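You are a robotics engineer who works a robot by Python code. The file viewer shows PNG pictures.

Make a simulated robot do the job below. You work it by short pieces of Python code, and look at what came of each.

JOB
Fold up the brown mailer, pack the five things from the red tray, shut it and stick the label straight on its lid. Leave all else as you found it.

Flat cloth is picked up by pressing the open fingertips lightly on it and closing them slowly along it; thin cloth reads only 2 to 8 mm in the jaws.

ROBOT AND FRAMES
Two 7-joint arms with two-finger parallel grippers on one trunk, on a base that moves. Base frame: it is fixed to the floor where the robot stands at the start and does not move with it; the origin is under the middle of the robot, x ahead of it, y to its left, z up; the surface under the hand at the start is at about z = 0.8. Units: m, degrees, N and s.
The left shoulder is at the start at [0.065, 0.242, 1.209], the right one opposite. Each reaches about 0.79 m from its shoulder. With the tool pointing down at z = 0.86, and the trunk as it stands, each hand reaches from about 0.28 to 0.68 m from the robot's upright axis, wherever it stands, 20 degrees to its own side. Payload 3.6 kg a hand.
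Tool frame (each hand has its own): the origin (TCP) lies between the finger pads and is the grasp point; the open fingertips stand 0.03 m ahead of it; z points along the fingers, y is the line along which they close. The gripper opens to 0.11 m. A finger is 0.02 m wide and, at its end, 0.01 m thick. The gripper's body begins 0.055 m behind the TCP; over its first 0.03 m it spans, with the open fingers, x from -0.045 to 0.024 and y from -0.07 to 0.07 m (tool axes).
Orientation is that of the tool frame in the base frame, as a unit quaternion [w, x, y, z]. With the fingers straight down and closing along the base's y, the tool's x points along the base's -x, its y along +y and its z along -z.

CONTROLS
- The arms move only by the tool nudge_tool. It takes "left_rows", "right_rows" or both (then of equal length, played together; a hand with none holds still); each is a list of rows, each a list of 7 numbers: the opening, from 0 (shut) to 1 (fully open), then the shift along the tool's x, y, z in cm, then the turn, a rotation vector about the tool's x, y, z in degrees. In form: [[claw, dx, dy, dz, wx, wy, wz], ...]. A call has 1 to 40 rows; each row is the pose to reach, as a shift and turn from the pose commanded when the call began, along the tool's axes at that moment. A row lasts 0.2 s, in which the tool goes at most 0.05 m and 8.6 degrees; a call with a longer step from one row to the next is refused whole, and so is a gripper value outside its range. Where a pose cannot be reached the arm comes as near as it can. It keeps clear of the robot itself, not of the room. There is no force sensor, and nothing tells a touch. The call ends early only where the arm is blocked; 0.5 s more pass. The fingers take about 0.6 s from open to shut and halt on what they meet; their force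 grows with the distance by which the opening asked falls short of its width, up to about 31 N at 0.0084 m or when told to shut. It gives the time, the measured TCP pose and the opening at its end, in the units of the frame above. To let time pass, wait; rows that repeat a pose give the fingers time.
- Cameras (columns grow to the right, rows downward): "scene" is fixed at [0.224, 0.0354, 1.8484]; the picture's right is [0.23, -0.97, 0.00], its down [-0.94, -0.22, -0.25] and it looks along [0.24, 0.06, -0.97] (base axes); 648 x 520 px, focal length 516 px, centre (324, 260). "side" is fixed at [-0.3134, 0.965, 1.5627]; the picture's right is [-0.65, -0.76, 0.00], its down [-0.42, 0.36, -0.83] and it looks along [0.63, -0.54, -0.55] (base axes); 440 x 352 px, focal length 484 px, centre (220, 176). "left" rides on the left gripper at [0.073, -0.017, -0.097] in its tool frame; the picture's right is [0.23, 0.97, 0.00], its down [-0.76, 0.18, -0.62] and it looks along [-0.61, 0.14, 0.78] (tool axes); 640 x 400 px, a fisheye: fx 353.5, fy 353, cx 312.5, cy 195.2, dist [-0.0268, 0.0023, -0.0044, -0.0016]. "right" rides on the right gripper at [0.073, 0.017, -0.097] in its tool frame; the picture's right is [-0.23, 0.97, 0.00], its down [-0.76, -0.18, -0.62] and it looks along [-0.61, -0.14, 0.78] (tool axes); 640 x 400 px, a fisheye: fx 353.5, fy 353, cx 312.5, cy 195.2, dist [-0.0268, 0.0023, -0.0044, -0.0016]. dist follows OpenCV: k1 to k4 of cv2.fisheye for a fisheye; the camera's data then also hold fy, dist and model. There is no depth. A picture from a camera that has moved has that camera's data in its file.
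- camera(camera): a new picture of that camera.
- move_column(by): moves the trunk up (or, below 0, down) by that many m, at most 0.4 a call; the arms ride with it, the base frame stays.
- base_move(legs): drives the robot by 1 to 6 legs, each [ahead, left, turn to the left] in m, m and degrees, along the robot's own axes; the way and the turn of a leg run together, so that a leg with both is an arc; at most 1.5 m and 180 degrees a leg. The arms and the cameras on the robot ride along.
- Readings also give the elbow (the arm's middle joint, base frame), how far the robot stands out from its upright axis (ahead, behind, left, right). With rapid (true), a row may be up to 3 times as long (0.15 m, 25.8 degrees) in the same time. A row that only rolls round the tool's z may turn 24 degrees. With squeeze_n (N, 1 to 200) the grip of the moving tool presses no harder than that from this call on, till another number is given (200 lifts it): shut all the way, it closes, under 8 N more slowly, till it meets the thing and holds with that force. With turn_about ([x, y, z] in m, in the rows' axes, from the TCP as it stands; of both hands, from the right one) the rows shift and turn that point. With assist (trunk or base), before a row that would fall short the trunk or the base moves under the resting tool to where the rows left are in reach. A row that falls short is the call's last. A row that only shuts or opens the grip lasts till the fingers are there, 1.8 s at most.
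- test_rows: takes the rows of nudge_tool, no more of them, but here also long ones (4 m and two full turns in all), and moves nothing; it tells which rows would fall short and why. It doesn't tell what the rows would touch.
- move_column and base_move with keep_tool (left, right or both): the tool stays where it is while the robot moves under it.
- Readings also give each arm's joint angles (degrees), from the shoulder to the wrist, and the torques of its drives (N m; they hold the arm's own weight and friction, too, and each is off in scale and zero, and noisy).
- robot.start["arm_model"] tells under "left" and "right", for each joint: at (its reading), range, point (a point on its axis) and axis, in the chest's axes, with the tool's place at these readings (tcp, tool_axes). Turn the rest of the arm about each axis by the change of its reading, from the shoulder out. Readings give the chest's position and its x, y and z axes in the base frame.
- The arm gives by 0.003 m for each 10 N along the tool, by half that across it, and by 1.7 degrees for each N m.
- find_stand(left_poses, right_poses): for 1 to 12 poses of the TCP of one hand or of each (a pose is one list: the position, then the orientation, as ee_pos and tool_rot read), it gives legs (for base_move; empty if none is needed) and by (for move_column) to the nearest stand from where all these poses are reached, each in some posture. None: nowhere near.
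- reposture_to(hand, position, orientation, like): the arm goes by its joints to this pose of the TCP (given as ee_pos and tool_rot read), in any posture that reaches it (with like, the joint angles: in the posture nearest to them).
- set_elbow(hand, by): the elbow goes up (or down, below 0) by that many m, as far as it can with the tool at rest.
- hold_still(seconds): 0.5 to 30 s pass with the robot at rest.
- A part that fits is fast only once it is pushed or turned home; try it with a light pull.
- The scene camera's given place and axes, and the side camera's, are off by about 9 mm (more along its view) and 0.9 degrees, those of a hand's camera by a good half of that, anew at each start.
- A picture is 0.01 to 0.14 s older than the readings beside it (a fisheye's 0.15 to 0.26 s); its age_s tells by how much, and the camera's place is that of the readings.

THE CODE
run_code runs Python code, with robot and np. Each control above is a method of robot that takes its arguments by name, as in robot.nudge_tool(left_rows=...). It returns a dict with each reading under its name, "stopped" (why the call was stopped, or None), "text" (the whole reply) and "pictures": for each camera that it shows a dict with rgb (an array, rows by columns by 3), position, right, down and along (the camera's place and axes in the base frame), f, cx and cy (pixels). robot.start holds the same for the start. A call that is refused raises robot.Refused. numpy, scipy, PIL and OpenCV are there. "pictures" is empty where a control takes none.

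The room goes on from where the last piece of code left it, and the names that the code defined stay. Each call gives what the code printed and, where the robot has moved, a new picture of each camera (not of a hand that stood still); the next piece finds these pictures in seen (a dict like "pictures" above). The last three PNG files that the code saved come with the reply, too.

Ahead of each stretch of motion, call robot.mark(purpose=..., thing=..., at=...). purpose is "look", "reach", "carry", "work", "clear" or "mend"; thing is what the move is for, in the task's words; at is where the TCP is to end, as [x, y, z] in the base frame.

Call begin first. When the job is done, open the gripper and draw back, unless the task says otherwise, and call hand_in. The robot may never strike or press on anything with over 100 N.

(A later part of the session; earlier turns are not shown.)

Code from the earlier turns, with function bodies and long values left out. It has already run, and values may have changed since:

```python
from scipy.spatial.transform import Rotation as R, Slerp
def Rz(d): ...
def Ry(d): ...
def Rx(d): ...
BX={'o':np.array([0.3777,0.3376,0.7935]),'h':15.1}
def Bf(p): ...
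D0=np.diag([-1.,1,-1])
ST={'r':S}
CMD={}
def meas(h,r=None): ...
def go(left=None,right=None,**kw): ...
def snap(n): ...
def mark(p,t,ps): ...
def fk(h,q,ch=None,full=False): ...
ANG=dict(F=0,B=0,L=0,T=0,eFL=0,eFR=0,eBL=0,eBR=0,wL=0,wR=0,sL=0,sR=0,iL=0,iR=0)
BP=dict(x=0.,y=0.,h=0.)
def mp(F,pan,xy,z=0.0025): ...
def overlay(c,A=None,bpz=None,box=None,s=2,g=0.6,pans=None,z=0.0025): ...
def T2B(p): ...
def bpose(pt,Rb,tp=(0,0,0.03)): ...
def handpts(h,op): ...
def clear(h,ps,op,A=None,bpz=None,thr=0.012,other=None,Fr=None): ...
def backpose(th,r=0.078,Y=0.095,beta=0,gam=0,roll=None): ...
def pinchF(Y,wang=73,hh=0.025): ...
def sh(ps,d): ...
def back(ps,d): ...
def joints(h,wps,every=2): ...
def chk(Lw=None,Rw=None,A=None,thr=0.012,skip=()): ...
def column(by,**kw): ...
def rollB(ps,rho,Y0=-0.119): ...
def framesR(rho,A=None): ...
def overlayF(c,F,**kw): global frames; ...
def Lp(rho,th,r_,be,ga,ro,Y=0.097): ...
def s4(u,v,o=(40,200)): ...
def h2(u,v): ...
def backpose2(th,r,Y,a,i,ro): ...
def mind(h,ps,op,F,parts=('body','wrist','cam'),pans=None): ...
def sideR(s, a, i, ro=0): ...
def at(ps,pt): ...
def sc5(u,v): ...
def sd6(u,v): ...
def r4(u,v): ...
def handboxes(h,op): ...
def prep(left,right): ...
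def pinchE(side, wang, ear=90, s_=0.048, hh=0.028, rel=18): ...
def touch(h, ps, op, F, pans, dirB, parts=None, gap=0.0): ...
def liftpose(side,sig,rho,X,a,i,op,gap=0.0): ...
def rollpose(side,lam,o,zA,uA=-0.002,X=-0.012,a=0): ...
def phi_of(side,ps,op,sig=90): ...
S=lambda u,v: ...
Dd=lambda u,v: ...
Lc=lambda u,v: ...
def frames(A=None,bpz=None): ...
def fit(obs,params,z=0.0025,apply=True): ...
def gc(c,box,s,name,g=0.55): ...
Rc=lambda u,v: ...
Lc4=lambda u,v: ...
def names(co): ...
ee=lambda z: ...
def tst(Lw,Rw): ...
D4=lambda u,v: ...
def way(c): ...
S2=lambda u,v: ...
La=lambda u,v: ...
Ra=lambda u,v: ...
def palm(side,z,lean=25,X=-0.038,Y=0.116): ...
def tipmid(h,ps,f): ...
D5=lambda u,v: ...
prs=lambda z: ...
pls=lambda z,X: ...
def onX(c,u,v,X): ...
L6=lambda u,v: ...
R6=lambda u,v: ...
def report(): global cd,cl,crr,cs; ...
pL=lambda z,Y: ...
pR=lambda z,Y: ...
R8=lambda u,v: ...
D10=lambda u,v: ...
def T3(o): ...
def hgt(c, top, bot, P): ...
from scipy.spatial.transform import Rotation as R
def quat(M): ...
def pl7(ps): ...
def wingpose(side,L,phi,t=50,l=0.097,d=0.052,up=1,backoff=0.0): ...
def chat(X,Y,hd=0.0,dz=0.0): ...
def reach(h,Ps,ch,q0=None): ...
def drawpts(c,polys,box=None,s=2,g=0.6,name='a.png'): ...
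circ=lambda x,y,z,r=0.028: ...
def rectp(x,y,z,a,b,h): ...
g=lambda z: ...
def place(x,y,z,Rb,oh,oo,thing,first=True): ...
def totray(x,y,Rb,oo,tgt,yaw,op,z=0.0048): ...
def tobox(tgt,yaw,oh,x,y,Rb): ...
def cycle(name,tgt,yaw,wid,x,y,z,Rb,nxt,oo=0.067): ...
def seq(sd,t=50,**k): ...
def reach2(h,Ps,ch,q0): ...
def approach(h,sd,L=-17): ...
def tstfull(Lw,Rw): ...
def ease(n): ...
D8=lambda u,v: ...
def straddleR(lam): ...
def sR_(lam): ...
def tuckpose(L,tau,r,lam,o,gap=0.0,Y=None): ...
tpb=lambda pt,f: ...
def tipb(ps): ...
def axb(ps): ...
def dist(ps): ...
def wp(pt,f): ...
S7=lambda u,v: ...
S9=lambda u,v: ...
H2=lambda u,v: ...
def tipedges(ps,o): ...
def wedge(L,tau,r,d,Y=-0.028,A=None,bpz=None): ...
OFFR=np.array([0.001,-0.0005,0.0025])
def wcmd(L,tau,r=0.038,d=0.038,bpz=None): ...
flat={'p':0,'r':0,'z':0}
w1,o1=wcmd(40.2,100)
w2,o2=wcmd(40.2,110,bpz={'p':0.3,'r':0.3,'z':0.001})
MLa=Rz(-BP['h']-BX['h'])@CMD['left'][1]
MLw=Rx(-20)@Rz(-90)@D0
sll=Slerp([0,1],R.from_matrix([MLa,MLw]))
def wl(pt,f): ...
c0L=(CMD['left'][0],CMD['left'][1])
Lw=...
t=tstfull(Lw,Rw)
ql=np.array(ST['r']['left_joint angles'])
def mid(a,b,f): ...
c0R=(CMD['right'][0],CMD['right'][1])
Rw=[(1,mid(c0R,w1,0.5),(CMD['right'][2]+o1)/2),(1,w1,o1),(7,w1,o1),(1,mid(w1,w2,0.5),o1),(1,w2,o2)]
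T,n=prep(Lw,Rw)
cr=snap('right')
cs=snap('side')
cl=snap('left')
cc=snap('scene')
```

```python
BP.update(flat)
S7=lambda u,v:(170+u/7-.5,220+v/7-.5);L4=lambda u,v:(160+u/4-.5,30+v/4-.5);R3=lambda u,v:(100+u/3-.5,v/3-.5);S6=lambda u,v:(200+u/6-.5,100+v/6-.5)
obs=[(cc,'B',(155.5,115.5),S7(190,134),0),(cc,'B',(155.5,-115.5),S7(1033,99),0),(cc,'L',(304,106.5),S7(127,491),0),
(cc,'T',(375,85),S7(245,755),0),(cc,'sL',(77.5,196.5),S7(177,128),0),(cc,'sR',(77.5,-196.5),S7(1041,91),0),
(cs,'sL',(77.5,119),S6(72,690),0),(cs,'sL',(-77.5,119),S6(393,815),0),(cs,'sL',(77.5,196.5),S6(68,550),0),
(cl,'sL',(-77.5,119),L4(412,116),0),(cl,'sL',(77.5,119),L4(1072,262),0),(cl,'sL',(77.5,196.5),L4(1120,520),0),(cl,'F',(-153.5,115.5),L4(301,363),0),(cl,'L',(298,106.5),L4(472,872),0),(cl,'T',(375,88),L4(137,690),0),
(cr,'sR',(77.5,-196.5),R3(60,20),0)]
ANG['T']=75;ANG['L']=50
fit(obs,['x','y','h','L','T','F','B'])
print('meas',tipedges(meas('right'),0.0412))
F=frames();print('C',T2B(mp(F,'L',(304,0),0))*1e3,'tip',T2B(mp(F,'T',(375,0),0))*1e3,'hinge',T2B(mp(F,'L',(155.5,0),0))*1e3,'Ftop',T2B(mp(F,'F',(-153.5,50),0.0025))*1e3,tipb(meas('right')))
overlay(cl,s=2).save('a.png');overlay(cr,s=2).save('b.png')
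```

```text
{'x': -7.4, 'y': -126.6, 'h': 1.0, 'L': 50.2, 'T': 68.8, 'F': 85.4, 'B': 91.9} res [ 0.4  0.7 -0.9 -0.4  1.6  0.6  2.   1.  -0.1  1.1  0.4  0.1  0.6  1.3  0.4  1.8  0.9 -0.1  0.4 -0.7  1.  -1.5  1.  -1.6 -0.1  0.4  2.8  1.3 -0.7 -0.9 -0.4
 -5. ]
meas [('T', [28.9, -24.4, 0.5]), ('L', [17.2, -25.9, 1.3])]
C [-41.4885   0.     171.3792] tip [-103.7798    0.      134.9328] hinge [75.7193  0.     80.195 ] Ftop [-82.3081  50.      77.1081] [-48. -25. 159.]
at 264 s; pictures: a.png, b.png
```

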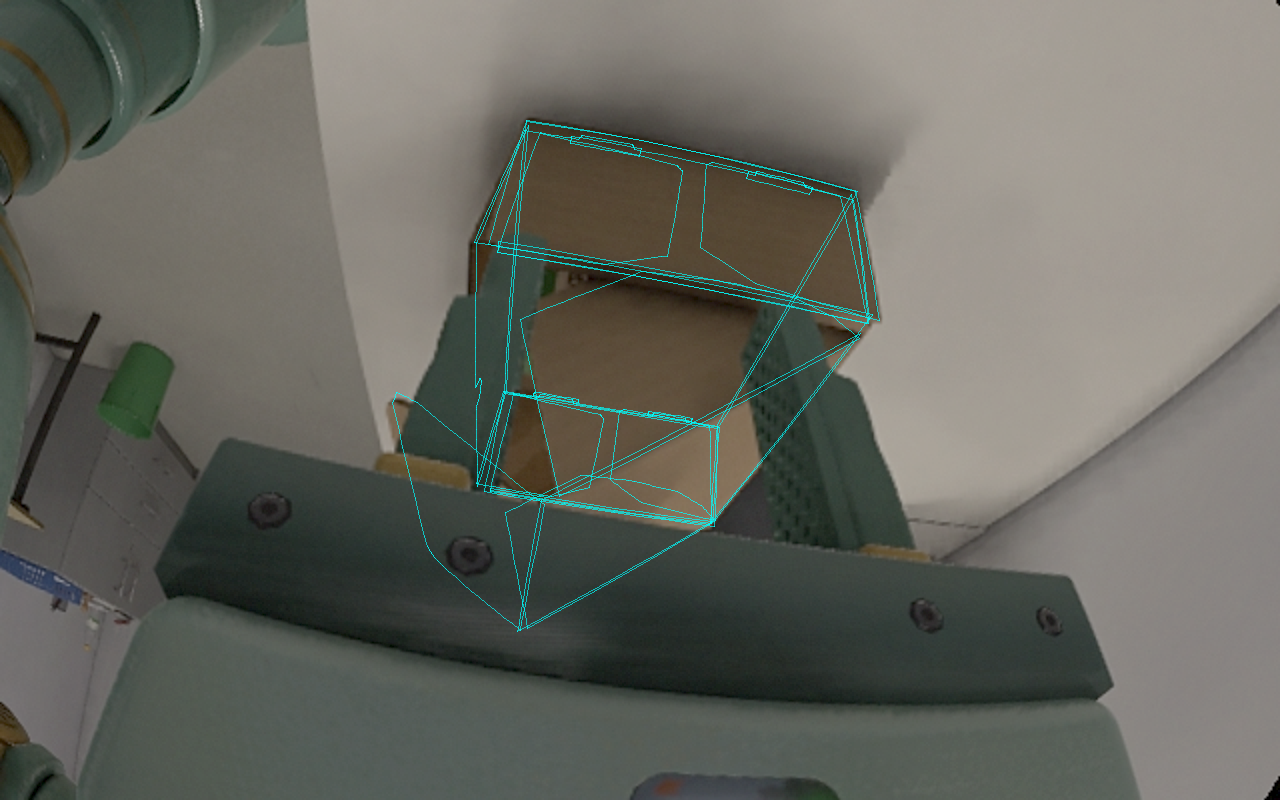

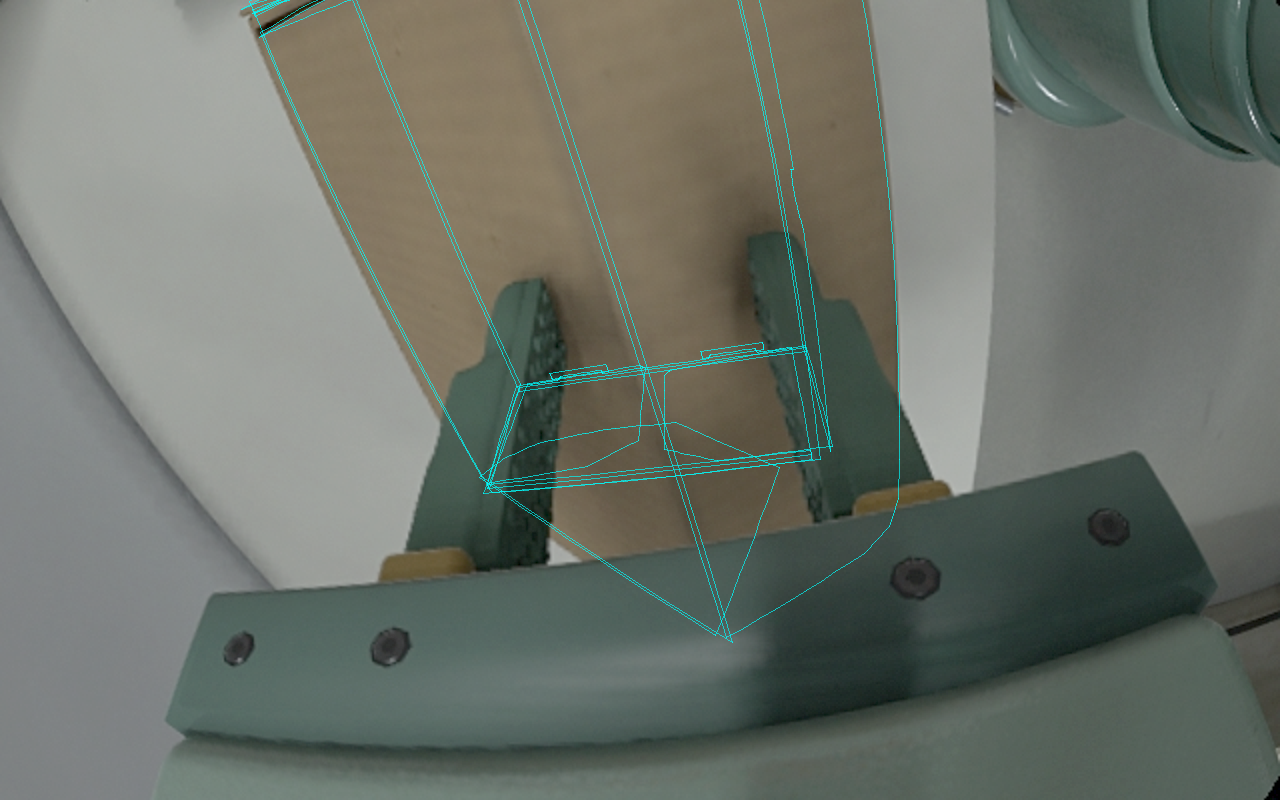

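```python
ql=np.array(ST['r']['left_joint angles']);qr=np.array(ST['r']['right_joint angles'])
P,M,pts,_=fk('left',ql,None,True);print(np.round(Bf(pts),3))
def stop_pose(a,b,ro,Y,Z,op,gap=0.0):
    M=Ry(-a)@Rx(-b)@Rz(ro)@D0
    ps=bpose((0.12,Y,Z),M)
    HP=T2B(Bf(handpts('left',op)@ps[1].T+ps[0]))
    m=(HP[:,2]<0.081)&(abs(HP[:,1])<0.12)
    dx=HP[m,0].min()-0.077-gap
    return bpose((0.12-dx,Y,Z),M)
rw,ro_=wedge(50.2,69,0.05,0.035,Y=-0.025);print(tipb(rw),axb(rw),ro_)
for ro in (-90,-135,-180):
  for a,b in ((0,20),(10,20),(10,35),(20,35),(15,10)):
    for Y in (0.0,0.05):
        ps=stop_pose(a,b,ro,Y,0.06,0)
        e=reach2('left',[ps],None,ql)[0]
        print(ro,a,b,Y,e[0],e[2],[s for s in clear('left',ps,0,thr=0.012,other=(rw[0],rw[1],ro_/0.11)) if '/B' not in s and '/e' not in s])
```

```text
[[-0.515  0.046  0.388]
 [-0.515  0.114  0.388]
 [-0.446  0.175  0.407]
 [-0.266  0.297  0.441]
 [-0.179  0.261  0.419]
 [-0.037  0.141  0.359]
 [-0.037  0.122  0.307]]
[-50. -25. 148.] [[-0.0, -1.0, 0.0], [-1.0, -0.0, -0.06], [0.06, -0.0, -1.0]] 0.07196998516184974
-90 0 20 0.0 29 [85, -8, -81, 16, 121, -86, -45] ['f+tip/L:11', 'f+/L:12', 'f-tip/L:1', 'f-/L:1', 'body/L:7', 'hand:31']
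-90 0 20 0.05 13 [83, -4, -65, 16, 107, -91, -47] ['f+tip/L:11', 'f+/L:12', 'f-tip/L:1', 'f-/L:1', 'body/L:7', 'body/wL:8']
-90 10 20 0.0 0 [77, -6, -52, 27, 83, -83, -43] ['f+tip/L:10', 'f+/L:11', 'f-tip/L:0', 'f-/L:-1', 'body/L:-5', 'hand:26']
-90 10 20 0.05 0 [74, 4, -54, 39, 88, -87, -40] ['f+tip/L:10', 'f+/L:10', 'f-tip/L:0', 'f-/L:-1', 'body/L:-5', 'body/wL:-0']
-90 10 35 0.0 0 [76, -5, -37, 19, 87, -79, -62] ['f-tip/L:7', 'f-/L:0', 'body/L:-8', 'cam/L:8', 'cam/wL:8']
-90 10 35 0.05 0 [72, 4, -40, 32, 93, -84, -58] ['f-tip/L:7', 'f-/L:0', 'body/L:-6', 'body/wL:-6']
-90 20 35 0.0 0 [68, 5, -51, 45, 88, -69, -55] ['f-tip/L:5', 'f-/L:-2', 'body/L:-16', 'cam/L:4', 'body/wL:1', 'cam/wL:4']
-90 20 35 0.05 0 [66, 12, -49, 50, 91, -72, -56] ['f-tip/L:5', 'f-/L:-2', 'body/L:-16', 'body/wL:-16', 'body/sL:10', 'body/pL:10', 'body/iL:11']
-90 15 10 0.0 0 [77, -6, -61, 34, 77, -84, -31] ['f+tip/L:9', 'f+/L:10', 'f-tip/L:-1', 'f-/L:-2', 'body/L:-7', 'hand:-4']
-90 15 10 0.05 0 [76, 5, -63, 47, 81, -87, -29] ['f+tip/L:9', 'f+/L:10', 'f-tip/L:-1', 'f-/L:-2', 'body/L:-7', 'hand:33']
-135 0 20 0.0 33 [84, -8, -79, 16, 118, -87, -89] ['f+tip/L:8', 'f-tip/L:1', 'f-/L:3', 'body/L:9']
-135 0 20 0.05 18 [83, -4, -67, 16, 109, -91, -92] ['f+tip/L:8', 'f-tip/L:1', 'f-/L:3', 'body/L:9', 'body/wL:9']
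-135 10 20 0.0 0 [79, -8, -49, 21, 81, -82, -91] ['f+tip/L:7', 'f+/L:10', 'f-tip/L:-0', 'f-/L:-0', 'body/L:-3', 'hand:32']
-135 10 20 0.05 0 [75, 3, -52, 37, 87, -87, -87] ['f+tip/L:7', 'f+/L:10', 'f-tip/L:-0', 'f-/L:-0', 'body/L:-4', 'body/wL:-4']
-135 10 35 0.0 3 [82, -10, -28, 4, 81, -75, -116] ['f-tip/L:6', 'f-/L:1', 'body/L:-8', 'body/wL:3']
-135 10 35 0.05 0 [73, 2, -37, 28, 91, -84, -105] ['f-tip/L:6', 'f-/L:1', 'body/L:4', 'body/wL:4']
-135 20 35 0.0 0 [71, -1, -44, 32, 86, -69, -108] ['f-/L:11', 'body/L:-11', 'body/wL:4', 'body/pL:10', 'body/iL:10']
-135 20 35 0.05 0 [66, 10, -47, 48, 90, -73, -103] ['f+tip/L:12', 'f+/L:11', 'f-tip/L:5', 'f-/L:-1', 'body/L:-3', 'conn/L:8', 'body/wL:-3', 'body/sL:8', 'body/pL:8', 'body/iL:11']
-135 15 10 0.0 0 [78, -7, -60, 31, 76, -83, -78] ['f+tip/L:6', 'f+/L:8', 'f-tip/L:-1', 'f-/L:-0', 'body/L:-5', 'hand:-1']
-135 15 10 0.05 0 [76, 4, -62, 44, 81, -87, -75] ['f+tip/L:6', 'f+/L:8', 'f-tip/L:-1', 'f-/L:-0', 'body/L:-5', 'body/wL:1', 'hand:33']
-180 0 20 0.0 28 [83, -8, -72, 16, 111, -88, -134] ['f+tip/L:1', 'f+/L:7', 'f-tip/L:1', 'f-/L:2']
-180 0 20 0.05 15 [81, -3, -60, 20, 101, -93, -135] ['f+tip/L:1', 'f+/L:7', 'f-tip/L:1', 'f-/L:2']
-180 10 20 0.0 0 [78, -7, -51, 24, 82, -83, -135] ['f+tip/L:2', 'f+/L:5', 'f-tip/L:2', 'f-/L:1', 'hand:29']
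-180 10 20 0.05 0 [75, 3, -53, 38, 87, -87, -131] ['f+tip/L:2', 'f+/L:5', 'f-tip/L:2', 'f-/L:1']
-180 10 35 0.0 0 [72, -2, -40, 29, 89, -81, -146] ['f+tip/L:1', 'f+/L:2', 'f-tip/L:1', 'f-/L:-0', 'body/L:-3', 'conn/L:3', 'body/wL:-2', 'body/pL:12', 'body/iL:12']
-180 10 35 0.05 0 [69, 5, -39, 38, 92, -85, -144] ['f+tip/L:1', 'f+/L:2', 'f-tip/L:1', 'f-/L:-0', 'conn/L:10', 'conn/wL:10']
-180 20 35 0.0 0 [70, 1, -45, 35, 87, -69, -152] ['body/L:1', 'conn/L:2', 'body/wL:3', 'body/pL:8', 'body/iL:8']
-180 20 35 0.05 0 [65, 12, -47, 52, 90, -73, -145] ['f+tip/L:2', 'f+/L:1', 'f-tip/L:2', 'f-/L:1', 'body/L:7', 'conn/L:-1', 'f-/wL:11', 'body/wL:7', 'conn/wL:-1']
-180 15 10 0.0 0 [78, -5, -62, 34, 78, -84, -121] ['f+tip/L:-1', 'f+/L:3', 'f-tip/L:-1', 'f-/L:1', 'conn/L:11', 'hand:-4']
-180 15 10 0.05 0 [76, 5, -64, 46, 82, -87, -119] ['f+tip/L:-1', 'f+/L:3', 'f-tip/L:-1', 'f-/L:1', 'conn/L:11', 'hand:29']
at 264 s; pictures: none, as the robot has not moved
```

```python
stp=stop_pose(11,20,-180,0.018,0.058,0,gap=-0.002);Mst=Ry(-11)@Rx(-20)@Rz(-180)@D0
print(tipb(stp),tipb(CMD['left']))
MLa=Rz(-BP['h']-BX['h'])@CMD['left'][1];sll=Slerp([0,1],R.from_matrix([MLa,Mst]))
ts=tipb(stp)
Lw=[(5,wl((55,165,150),0.45),0.2),(4,wl((102,85,110),0.9),0),(3,wl((ts[0]+8,ts[1]+4,ts[2]+6),1),0),(2,stp,0)]
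def wc(th,tau,r=0.05,d=0.035,gap=0.002,Y=-0.025):
    ps,o=wedge(180-ANG['B']-th,tau,r,d,Y=Y)
    o2=o-0.003+gap   # front finger bears on the flap, back finger a little off the lid
    ps=(ps[0]+ps[1][:,1]*((o/2-0.002)-o2/2),ps[1])
    return sh(ps,-OFFR),o2/0.11
p1,oo1=wc(38,67);print(tipb(p1),oo1*110,tipb(CMD['right']))
Rw=[(8,(CMD['right'][0],CMD['right'][1]),CMD['right'][2]),(1,sh(mid(CMD['right'],p1,0.2),(-0.001,0,0)),CMD['right'][2]+(oo1-CMD['right'][2])*0.3),(3,p1,oo1)]
chk(Lw,Rw,thr=0.010)
t=tstfull(Lw,Rw);print(t[0],t[2])
TK2=[(37.5,76),(36.5,85),(35,93),(33,100),(30.5,105),(28,107),(25,108),(22,107)]
for th,tau in TK2:
    p,o=wc(th,tau);A={'L':180-ANG['B']-th,'T':tau};F=frames(A)
    print(th,tau,tipb(p),round(o*110,1),np.round(np.degrees(np.arcsin(-p[1][2,2]))),'tip',np.round(T2B(mp(F,'T',(375,0),0))*1e3),clear('right',p,o,A,thr=0.01,other=(stp[0],stp[1],0)))
```

```text
[90. 18. 58.] [-28. 194. 150.]
[-50. -24. 146.] 71.7328687478678 [-48. -24. 157.]
1 right ['f-tip/L:-1', 'f+tip/T:-1']
2 right ['f-tip/L:-1', 'f+tip/T:-1']
3 right ['f-tip/L:-1', 'f+tip/T:-1']
4 right ['f-tip/L:-1', 'f+tip/T:-1']
5 right ['f-tip/L:-1', 'f+tip/T:-1']
6 right ['f-tip/L:-1', 'f+tip/T:-1']
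7 right ['f-tip/L:-1', 'f+tip/T:-1']
8 right ['f-tip/L:-1', 'f+tip/T:-1']
9 right ['f-tip/L:-1', 'f+tip/T:-1']
10 right ['f-tip/L:-1', 'f+tip/T:-1']
11 right ['f-tip/L:-0', 'f+tip/T:0']
12 right ['f-tip/L:0', 'f+tip/T:1']
13 right ['f-tip/L:-0', 'f+tip/T:0']
14 left ['hand:39']
14 right ['f-tip/L:-1', 'f+tip/T:-0', 'hand:39']
15 left ['f+tip/B:9', 'f-tip/B:9', 'f-/B:9', 'f+tip/L:8', 'f-tip/L:8', 'f-/L:8', 'hand:30']
15 right ['f-tip/L:-0', 'f+tip/T:-1', 'hand:30']
16 left ['f+tip/B:4', 'f+/B:7', 'f-tip/B:4', 'f-/B:3', 'f+tip/L:3', 'f+/L:5', 'f-tip/L:3', 'f-/L:2', 'hand:27']
16 right ['f-tip/L:-0', 'f+tip/T:-1', 'hand:27']
17 left ['f+tip/B:-0', 'f+/B:5', 'f-tip/B:-0', 'f-/B:-1', 'f+tip/L:-0', 'f+/L:2', 'f-tip/L:-0', 'f-/L:-1', 'body/L:9', 'body/wL:9', 'hand:25']
17 right ['f-tip/L:-0', 'f+tip/T:-1', 'hand:25']
17 every row is in reach
37.5 76 [-48. -24. 142.] 68.1 82.0 tip [-99.   0. 126.] ['f-tip/L:-0', 'f+tip/T:-1', 'hand:32']
36.5 85 [-47. -24. 137.] 64.2 75.0 tip [-92.   0. 115.] ['f-tip/L:0', 'f+tip/T:-1', 'hand:34']
35 93 [-45. -24. 132.] 60.3 68.0 tip [-85.   0. 105.] ['f-tip/L:-0', 'f+tip/T:-1', 'hand:40']
33 100 [-45. -24. 127.] 56.7 62.0 tip [-78.   0.  95.] ['f-tip/L:-0', 'f+tip/T:-0']
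30.5 105 [-45. -24. 121.] 54.0 56.0 tip [-73.   0.  86.] ['f-tip/L:-1', 'f+tip/T:-0']
28 107 [-46. -24. 115.] 52.9 52.0 tip [-71.   0.  79.] ['f-tip/L:-1', 'f+tip/T:-0']
25 108 [-47. -24. 109.] 52.4 48.0 tip [-70.   0.  72.] ['f-tip/L:-1', 'f-/L:10', 'f+tip/T:-0']
22 107 [-49. -24. 103.] 52.9 46.0 tip [-70.   0.  64.] ['f+tip/F:5', 'f-tip/L:-1', 'f+tip/T:0']
at 264 s; pictures: scene, side
```

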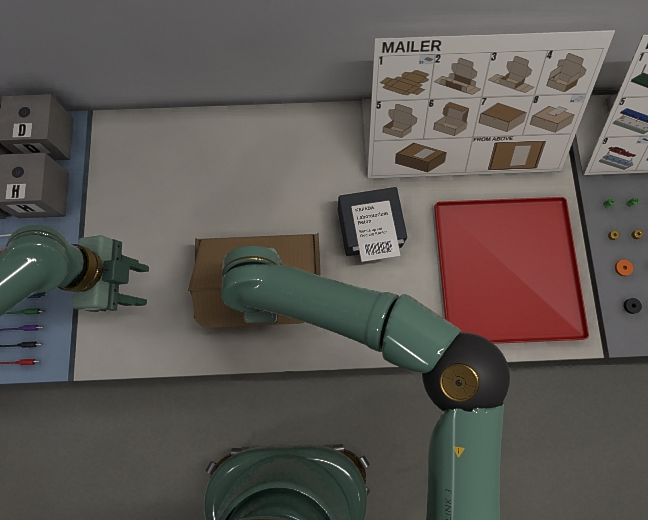

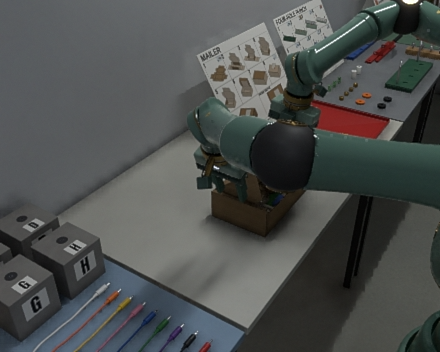

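```python
OW=0.058
def wc(th,tau,r=0.05,Y=-0.025,gap=0.002):
    o=OW+0.003-gap;g=np.radians(180-tau);d=r*np.cos(g)+np.sqrt(o*o-(r*np.sin(g))**2)
    ps,o=wedge(180-ANG['B']-th,tau,r,d,Y=Y)
    ps=(ps[0]+ps[1][:,1]*((o/2-0.002)-OW/2),ps[1])
    return sh(ps,-OFFR)
p1=wc(38,67);oo1=OW/0.11;print(tipb(p1),axb(p1))
cR=(CMD['right'][0],CMD['right'][1])
Rw=[(5,cR,CMD['right'][2]),(1,sh(mid(cR,p1,0.2),(-0.001,0,0)),CMD['right'][2]+(oo1-CMD['right'][2])*0.3),(3,p1,oo1)]
chk(Lw,Rw,thr=0.008,skip=('f+tip/T','f-tip/L'))
Rf=[(2,wc(th,tau),oo1) for th,tau in TK2]
for (th,tau),w_ in zip(TK2,Rf):
    p=w_[1];A={'L':180-ANG['B']-th,'T':tau}
    print(th,tau,tipb(p),np.round(np.degrees(np.arcsin(-p[1][2,2]))),clear('right',p,oo1,A,thr=0.01,other=(stp[0],stp[1],0)))
t=tstfull(Lw,Rw+[(5,p1,oo1)]+Rf);print(t[0],t[2])
if t[2]=='every row is in reach':
    mark('mend','mailer (left hand steadies it from behind)',stp)
    r=go(Lw,Rw)
    cr=snap('right');cs=snap('side');cl=snap('left');cc=snap('scene')
    overlay(cl,s=2).save('a.png');overlay(cr,s=2).save('b.png')
```

```text
[-57. -24. 152.] [[-0.0, -1.0, 0.0], [-0.97, 0.0, -0.22], [0.22, -0.0, -0.97]]
15 left ['f-/L:8']
16 left ['f+tip/B:4', 'f+/B:7', 'f-tip/B:4', 'f-/B:3', 'f+tip/L:3', 'f+/L:5', 'f-/L:2']
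17 left ['f+tip/B:-0', 'f+/B:5', 'f-tip/B:-0', 'f-/B:-1', 'f+tip/L:-0', 'f+/L:2', 'f-/L:-1']
37.5 76 [-54. -24. 146.] 73.0 ['f-tip/L:-1', 'f+tip/T:-1', 'f-tip/T:10']
36.5 85 [-50. -24. 139.] 69.0 ['f-tip/L:-2', 'f+tip/T:-1']
35 93 [-47. -24. 132.] 68.0 ['f-tip/L:-3', 'f+tip/T:-1']
33 100 [-43. -24. 124.] 67.0 ['f-tip/L:-2', 'f+tip/T:-0', 'hand:39']
30.5 105 [-40. -24. 117.] 66.0 ['f-tip/L:-1', 'f+tip/T:-0', 'hand:37']
28 107 [-40. -24. 111.] 64.0 ['f-tip/L:-3', 'f+tip/T:-0', 'hand:39']
25 108 [-41. -24. 105.] 61.0 ['f-tip/L:-2', 'f+tip/T:-0']
22 107 [-43. -24.  99.] 58.0 ['f+tip/F:6', 'f-tip/L:-3', 'f+tip/T:-0']
33 every row is in reach
left tip(box mm) [  84.7 -108.5   61.6] meas-cmd [ 2.4 -1.5  3.6] rot [-0.1 -0.4  0.5] open 0.0 q [88.7, 2.2, -100.1, 35.3, 122.9, -65.7, -133.9] tq [19.74, 0.28, 4.21, -0.06, 0.19, 0.21, 0.02] elbow [-0.21   0.096  0.332]
right tip(box mm) [ -64.  -153.4  154.5] meas-cmd [ 0.1 -1.3  2.6] rot [-0.  -0.1 -0. ] open 0.058 q [115.7, 11.6, -115.8, 92.6, 115.1, -76.3, 9.7] tq [15.89, -0.91, 5.44, -4.09, -0.52, -0.1, -0.16] elbow [-0.217 -0.405  0.47 ]
at 268 s; pictures: scene, right, left, side, a.png, b.png
```

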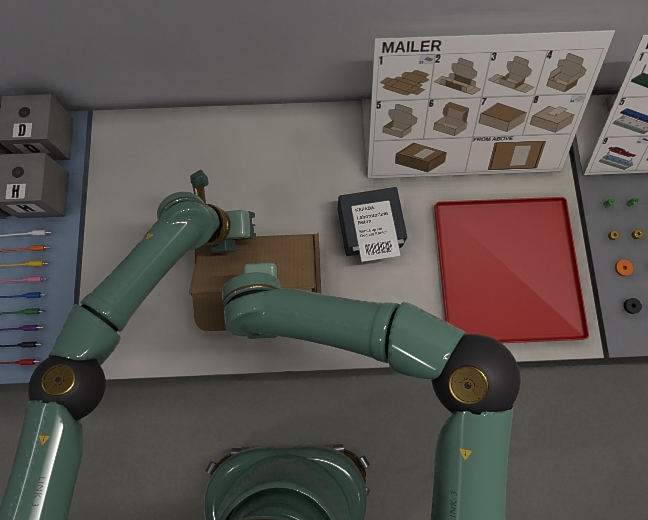

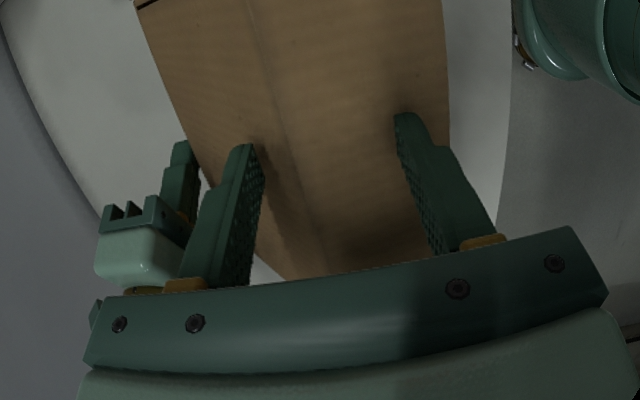

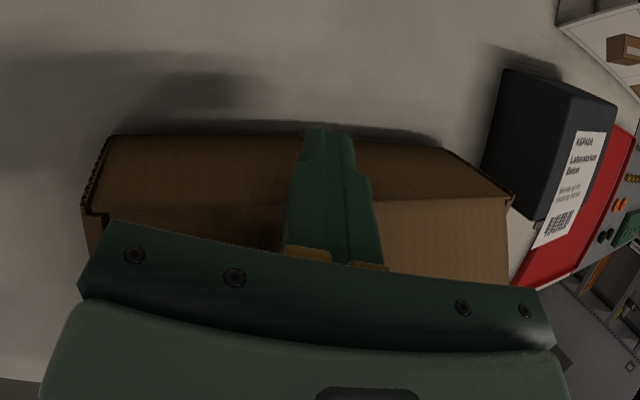

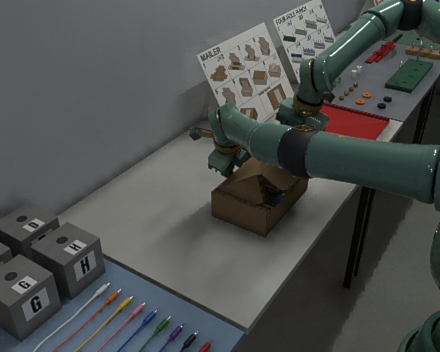

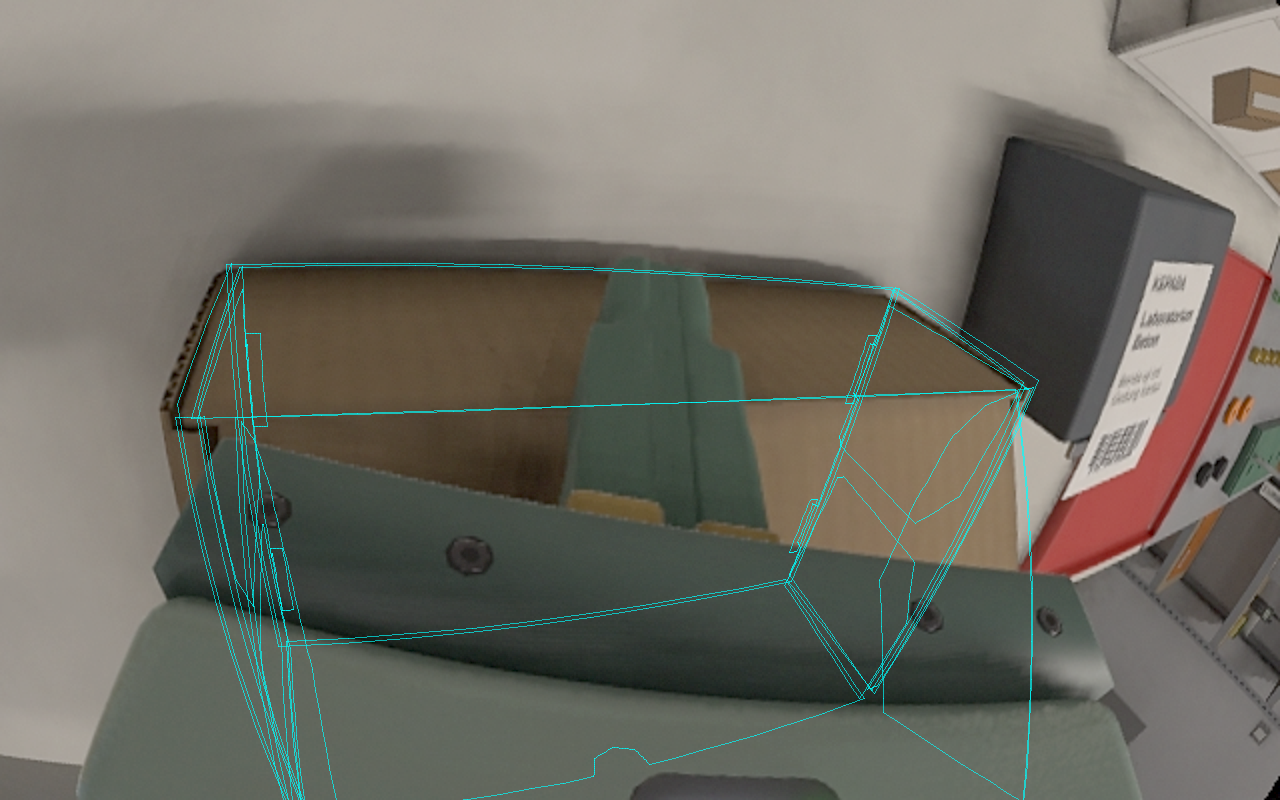

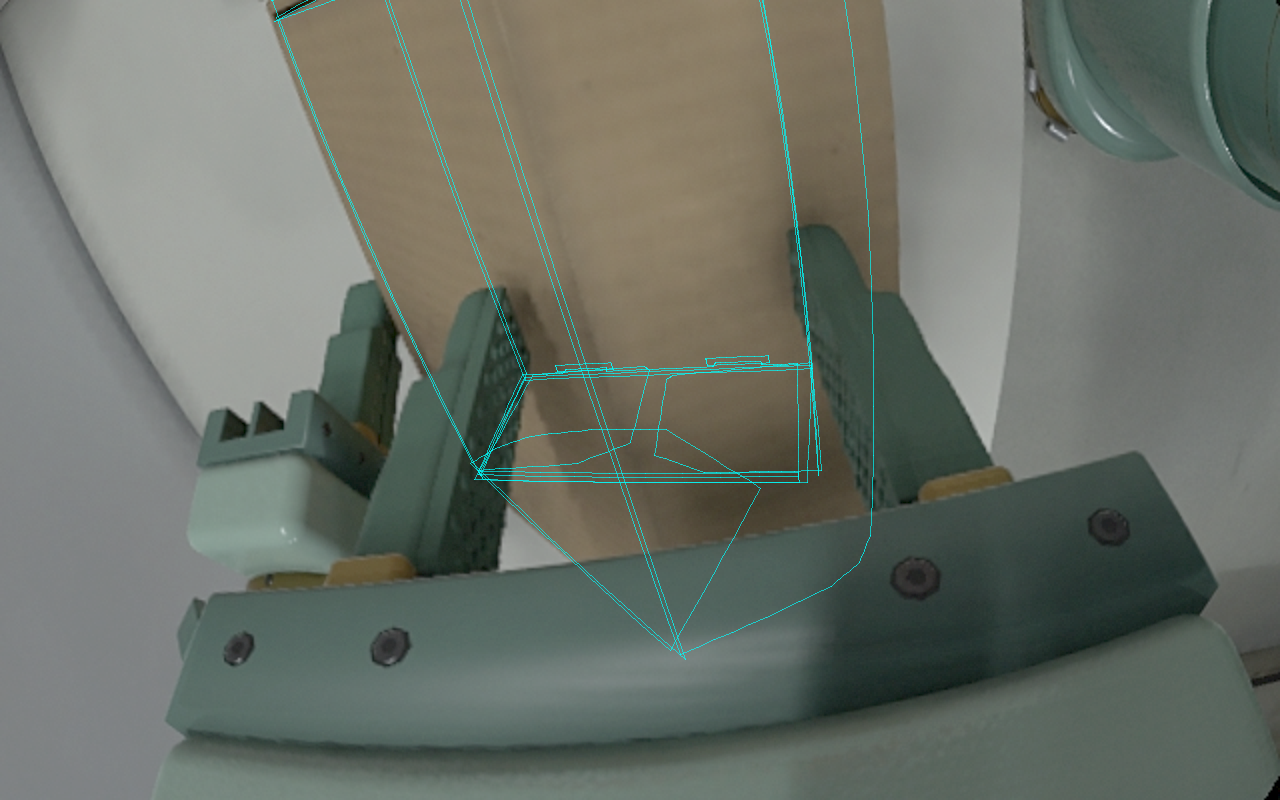

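```python
stp2=sh(stp,(-0.003,0,0))
mark('work','mailer lid and tuck flap (tuck in)',Rf[4][1])
r=go([(2,stp2,0)],Rf[:5])
cr=snap('right');cs=snap('side');cl=snap('left');cc=snap('scene')
A={'L':180-ANG['B']-30.5,'T':105}
overlay(cr,A,s=2).save('a.png');overlay(cs,A,box=(200,120,330,250),s=8).save('b.png');gc(cs,(200,120,330,250),8,'c.png')
```

```text
left tip(box mm) [  83.6 -107.3   61.6] meas-cmd [ 4.3 -0.3  3.6] rot [-0.  -0.4  0.6] open 0.0 q [89.0, 3.1, -100.3, 37.3, 122.3, -65.2, -132.8] tq [19.06, -0.88, 3.69, 0.55, 0.45, -0.17, 0.05] elbow [-0.206  0.099  0.333]
right tip(box mm) [ -46.5 -154.6  120.3] meas-cmd [ 0.8 -2.8  3.3] rot [ 0.1  0.3 -0.1] open 0.0586 q [113.0, 10.6, -120.4, 97.5, 94.0, -70.1, 22.1] tq [15.41, -1.39, 5.02, -4.11, -0.86, -0.03, -0.16] elbow [-0.213 -0.402  0.452]
at 271 s; pictures: scene, right, side, a.png, b.png, c.png
```

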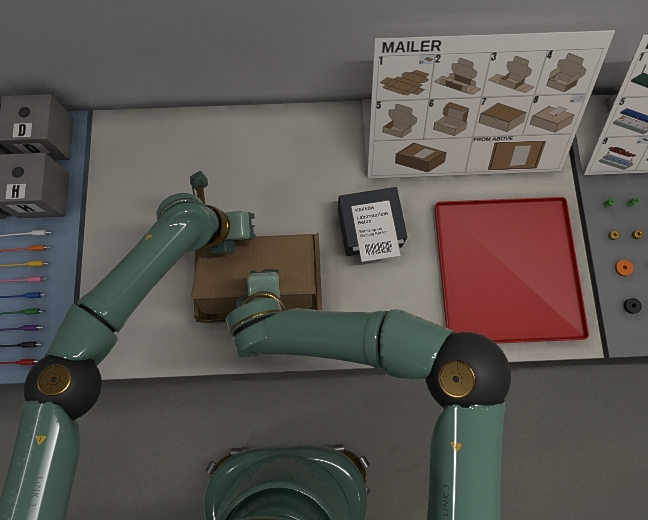

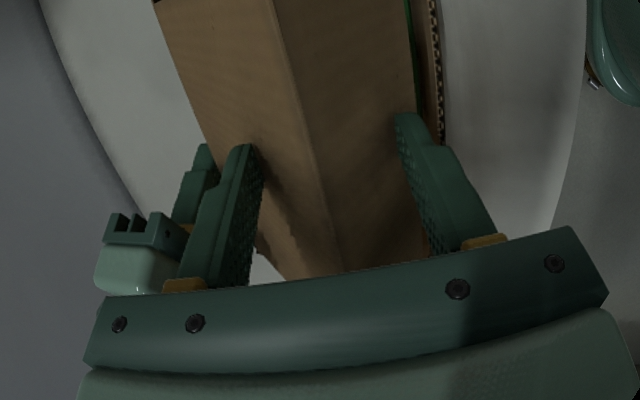

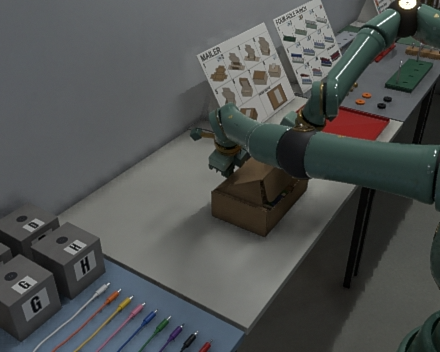

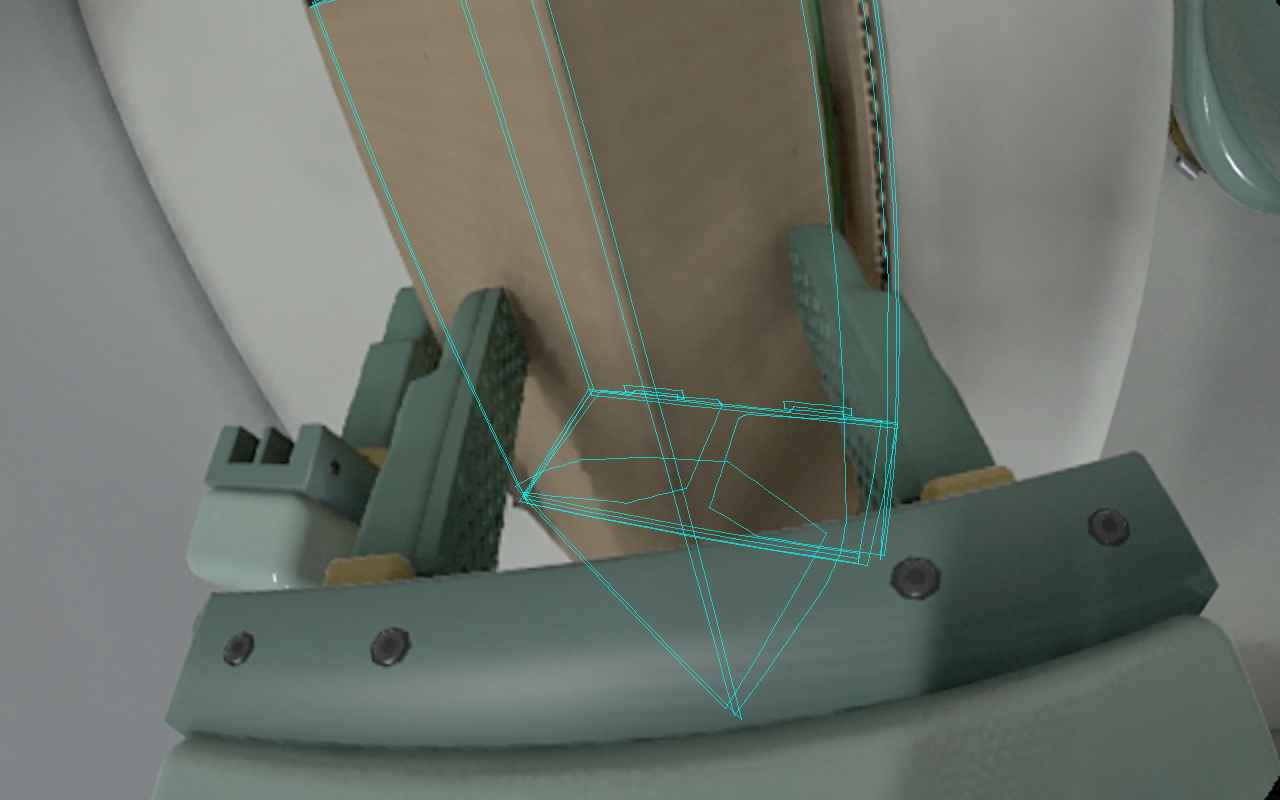

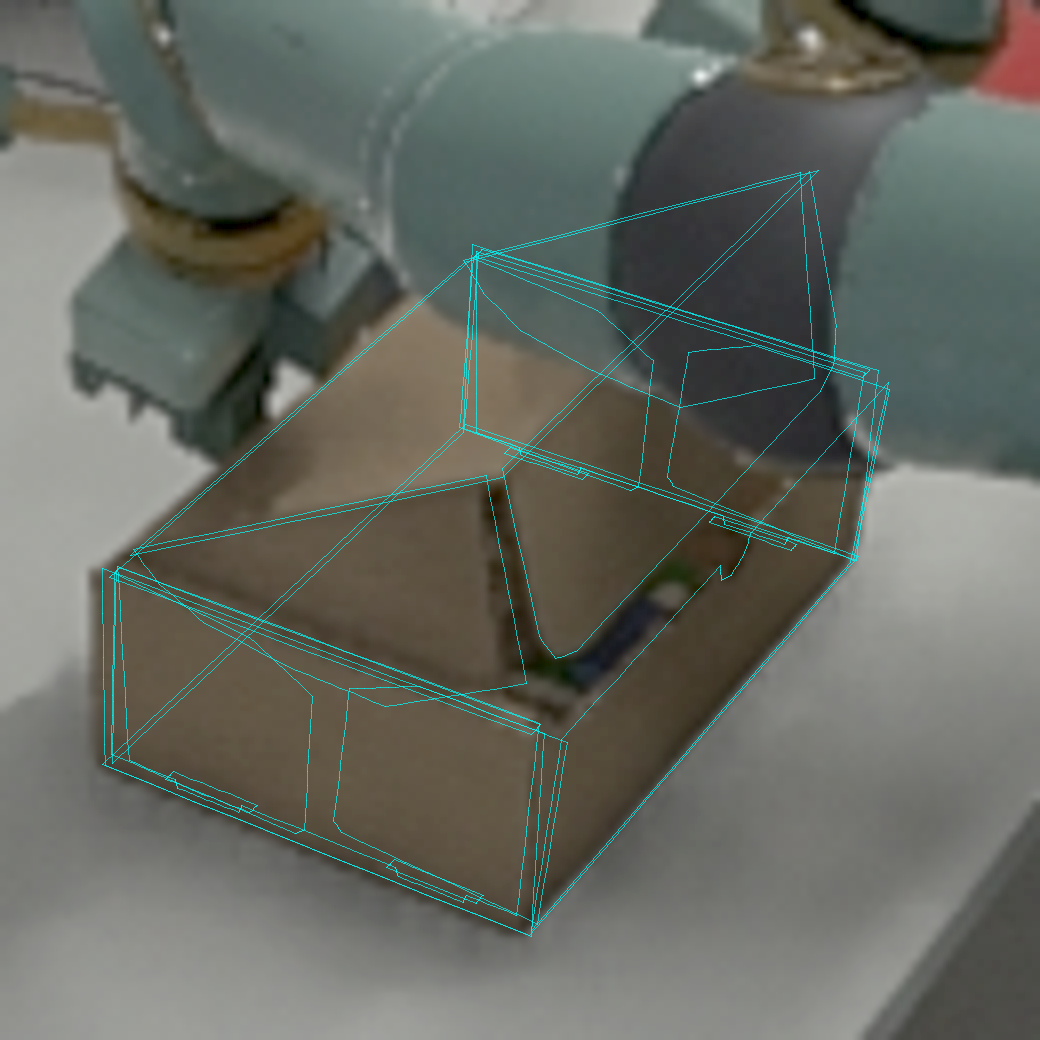

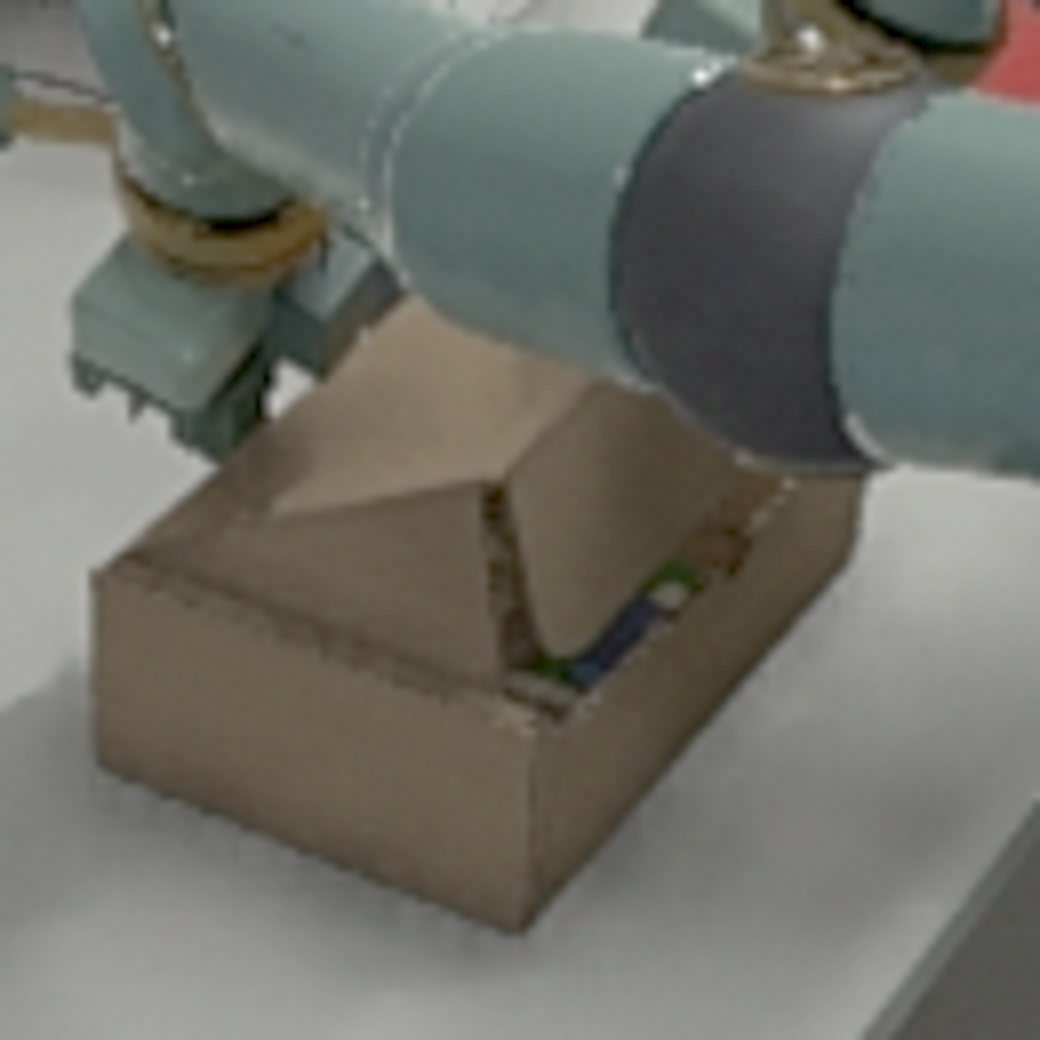

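```python
def lidp(th,pitch,op,d=0.045,push=0.0,Y=-0.025):
    F=frames({'L':180-ANG['B']-th});P=T2B((F['L']@np.array([0.304-d,Y,push,1]))[:3])
    return sh(bpose(P,sR_(90-pitch),(0,-op/2-0.001,0.03)),-OFFR)
e=Rf[-1][1];Pb=Bf(e[0]+e[1]@np.array([0,-OW/2,0.03]));F=frames({'L':180-ANG['B']-22});print((np.linalg.inv(F['L'])@np.r_[Pb,1])*1e3)
seq=[(21,62,0.070),(19,68,0.082),(14,75,0.082),(8,82,0.082),(3,87,0.082),(0,90,0.082),(-1.5,90,0.082)]
Rc_=[(1 if i<2 else 2 if i>4 else 1,lidp(th,pi_,op),op/0.11) for i,(th,pi_,op) in enumerate(seq)]
for (th,pi_,op),w_ in zip(seq,Rc_): print(th,tipb(w_[1]),clear('right',w_[1],w_[2],{'L':180-ANG['B']-th,'T':95},thr=0.01,other=CMD['left']))
Rall=Rf[5:]+Rc_
t=tstfull(None,Rall);print(t[0],t[2])
```

```text
[ 255.3907  -24.4818    3.507  1000.    ]
21 [-54. -24.  98.] ['f+tip/F:3', 'f-tip/L:-2', 'f+tip/T:5']
19 [-62. -24.  96.] ['f-tip/L:-2']
14 [-67. -24.  92.] ['f-tip/L:-2']
8 [-70. -24.  87.] ['f-tip/L:-2', 'hand:38']
3 [-71. -24.  81.] ['f-tip/L:-2', 'hand:32']
0 [-72. -24.  78.] ['f-tip/L:-2', 'hand:28']
-1.5 [-72. -24.  75.] ['f-tip/L:-3', 'hand:28']
15 every row is in reach
at 271 s; pictures: scene, side
```

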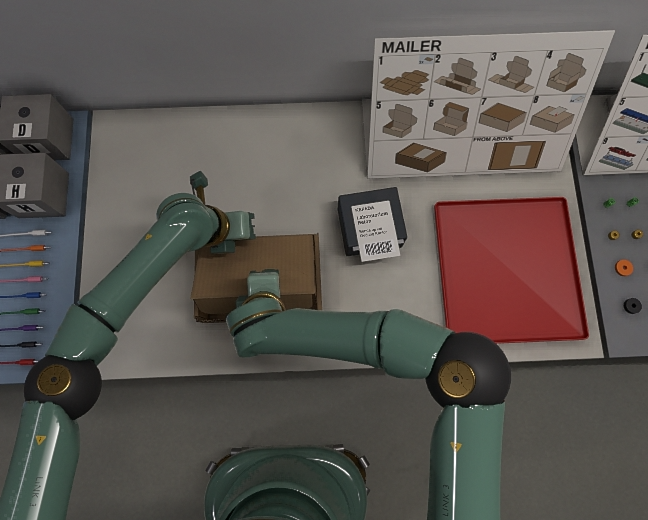

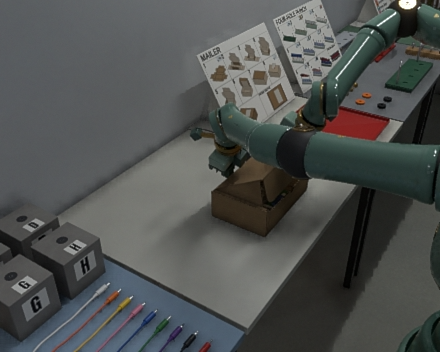

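```python
seq=[(21.5,64,0.068),(19.5,70,0.082),(14.5,75,0.082),(8.5,79,0.082),(3.5,81,0.082),(0,82,0.082),(-1.5,82,0.082)]
Rc_=[(2 if i in(1,5) else 1,lidp(th,pi_,op,d=0.047),op/0.11) for i,(th,pi_,op) in enumerate(seq)]
Rall=Rf[5:]+Rc_
mark('work','mailer lid (shut it)',Rall[-1][1])
r=go(None,Rall)
cr=snap('right');cs=snap('side');cl=snap('left');cc=snap('scene')
A={'L':180-ANG['B']+1,'T':90}
gc(cr,(0,0,640,400),2,'a.png',0.6);gc(cs,(200,140,330,250),8,'b.png');gc(cl,(0,0,640,400),2,'c.png',0.6)
```

```text
left tip(box mm) [  83.  -107.3   61.1] meas-cmd [ 3.7 -0.4  3.1] rot [-0.  -0.3  0.6] open 0.0 q [88.5, 2.7, -100.2, 36.4, 122.4, -65.2, -133.5] tq [19.66, -0.76, 4.23, -0.25, 0.17, 0.29, -0.01] elbow [-0.204  0.1    0.331]
right tip(box mm) [ -73.8 -153.2   73.1] meas-cmd [ 2.3 -0.9  3.7] rot [ 0.1 -0.4 -0.2] open 0.0819 q [106.0, 9.4, -119.2, 87.9, 110.1, -71.1, 7.3] tq [14.6, -1.7, 4.67, -2.38, -0.05, 0.24, -0.13] elbow [-0.207 -0.396  0.422]
at 274 s; pictures: scene, right, side, a.png, b.png, c.png
```

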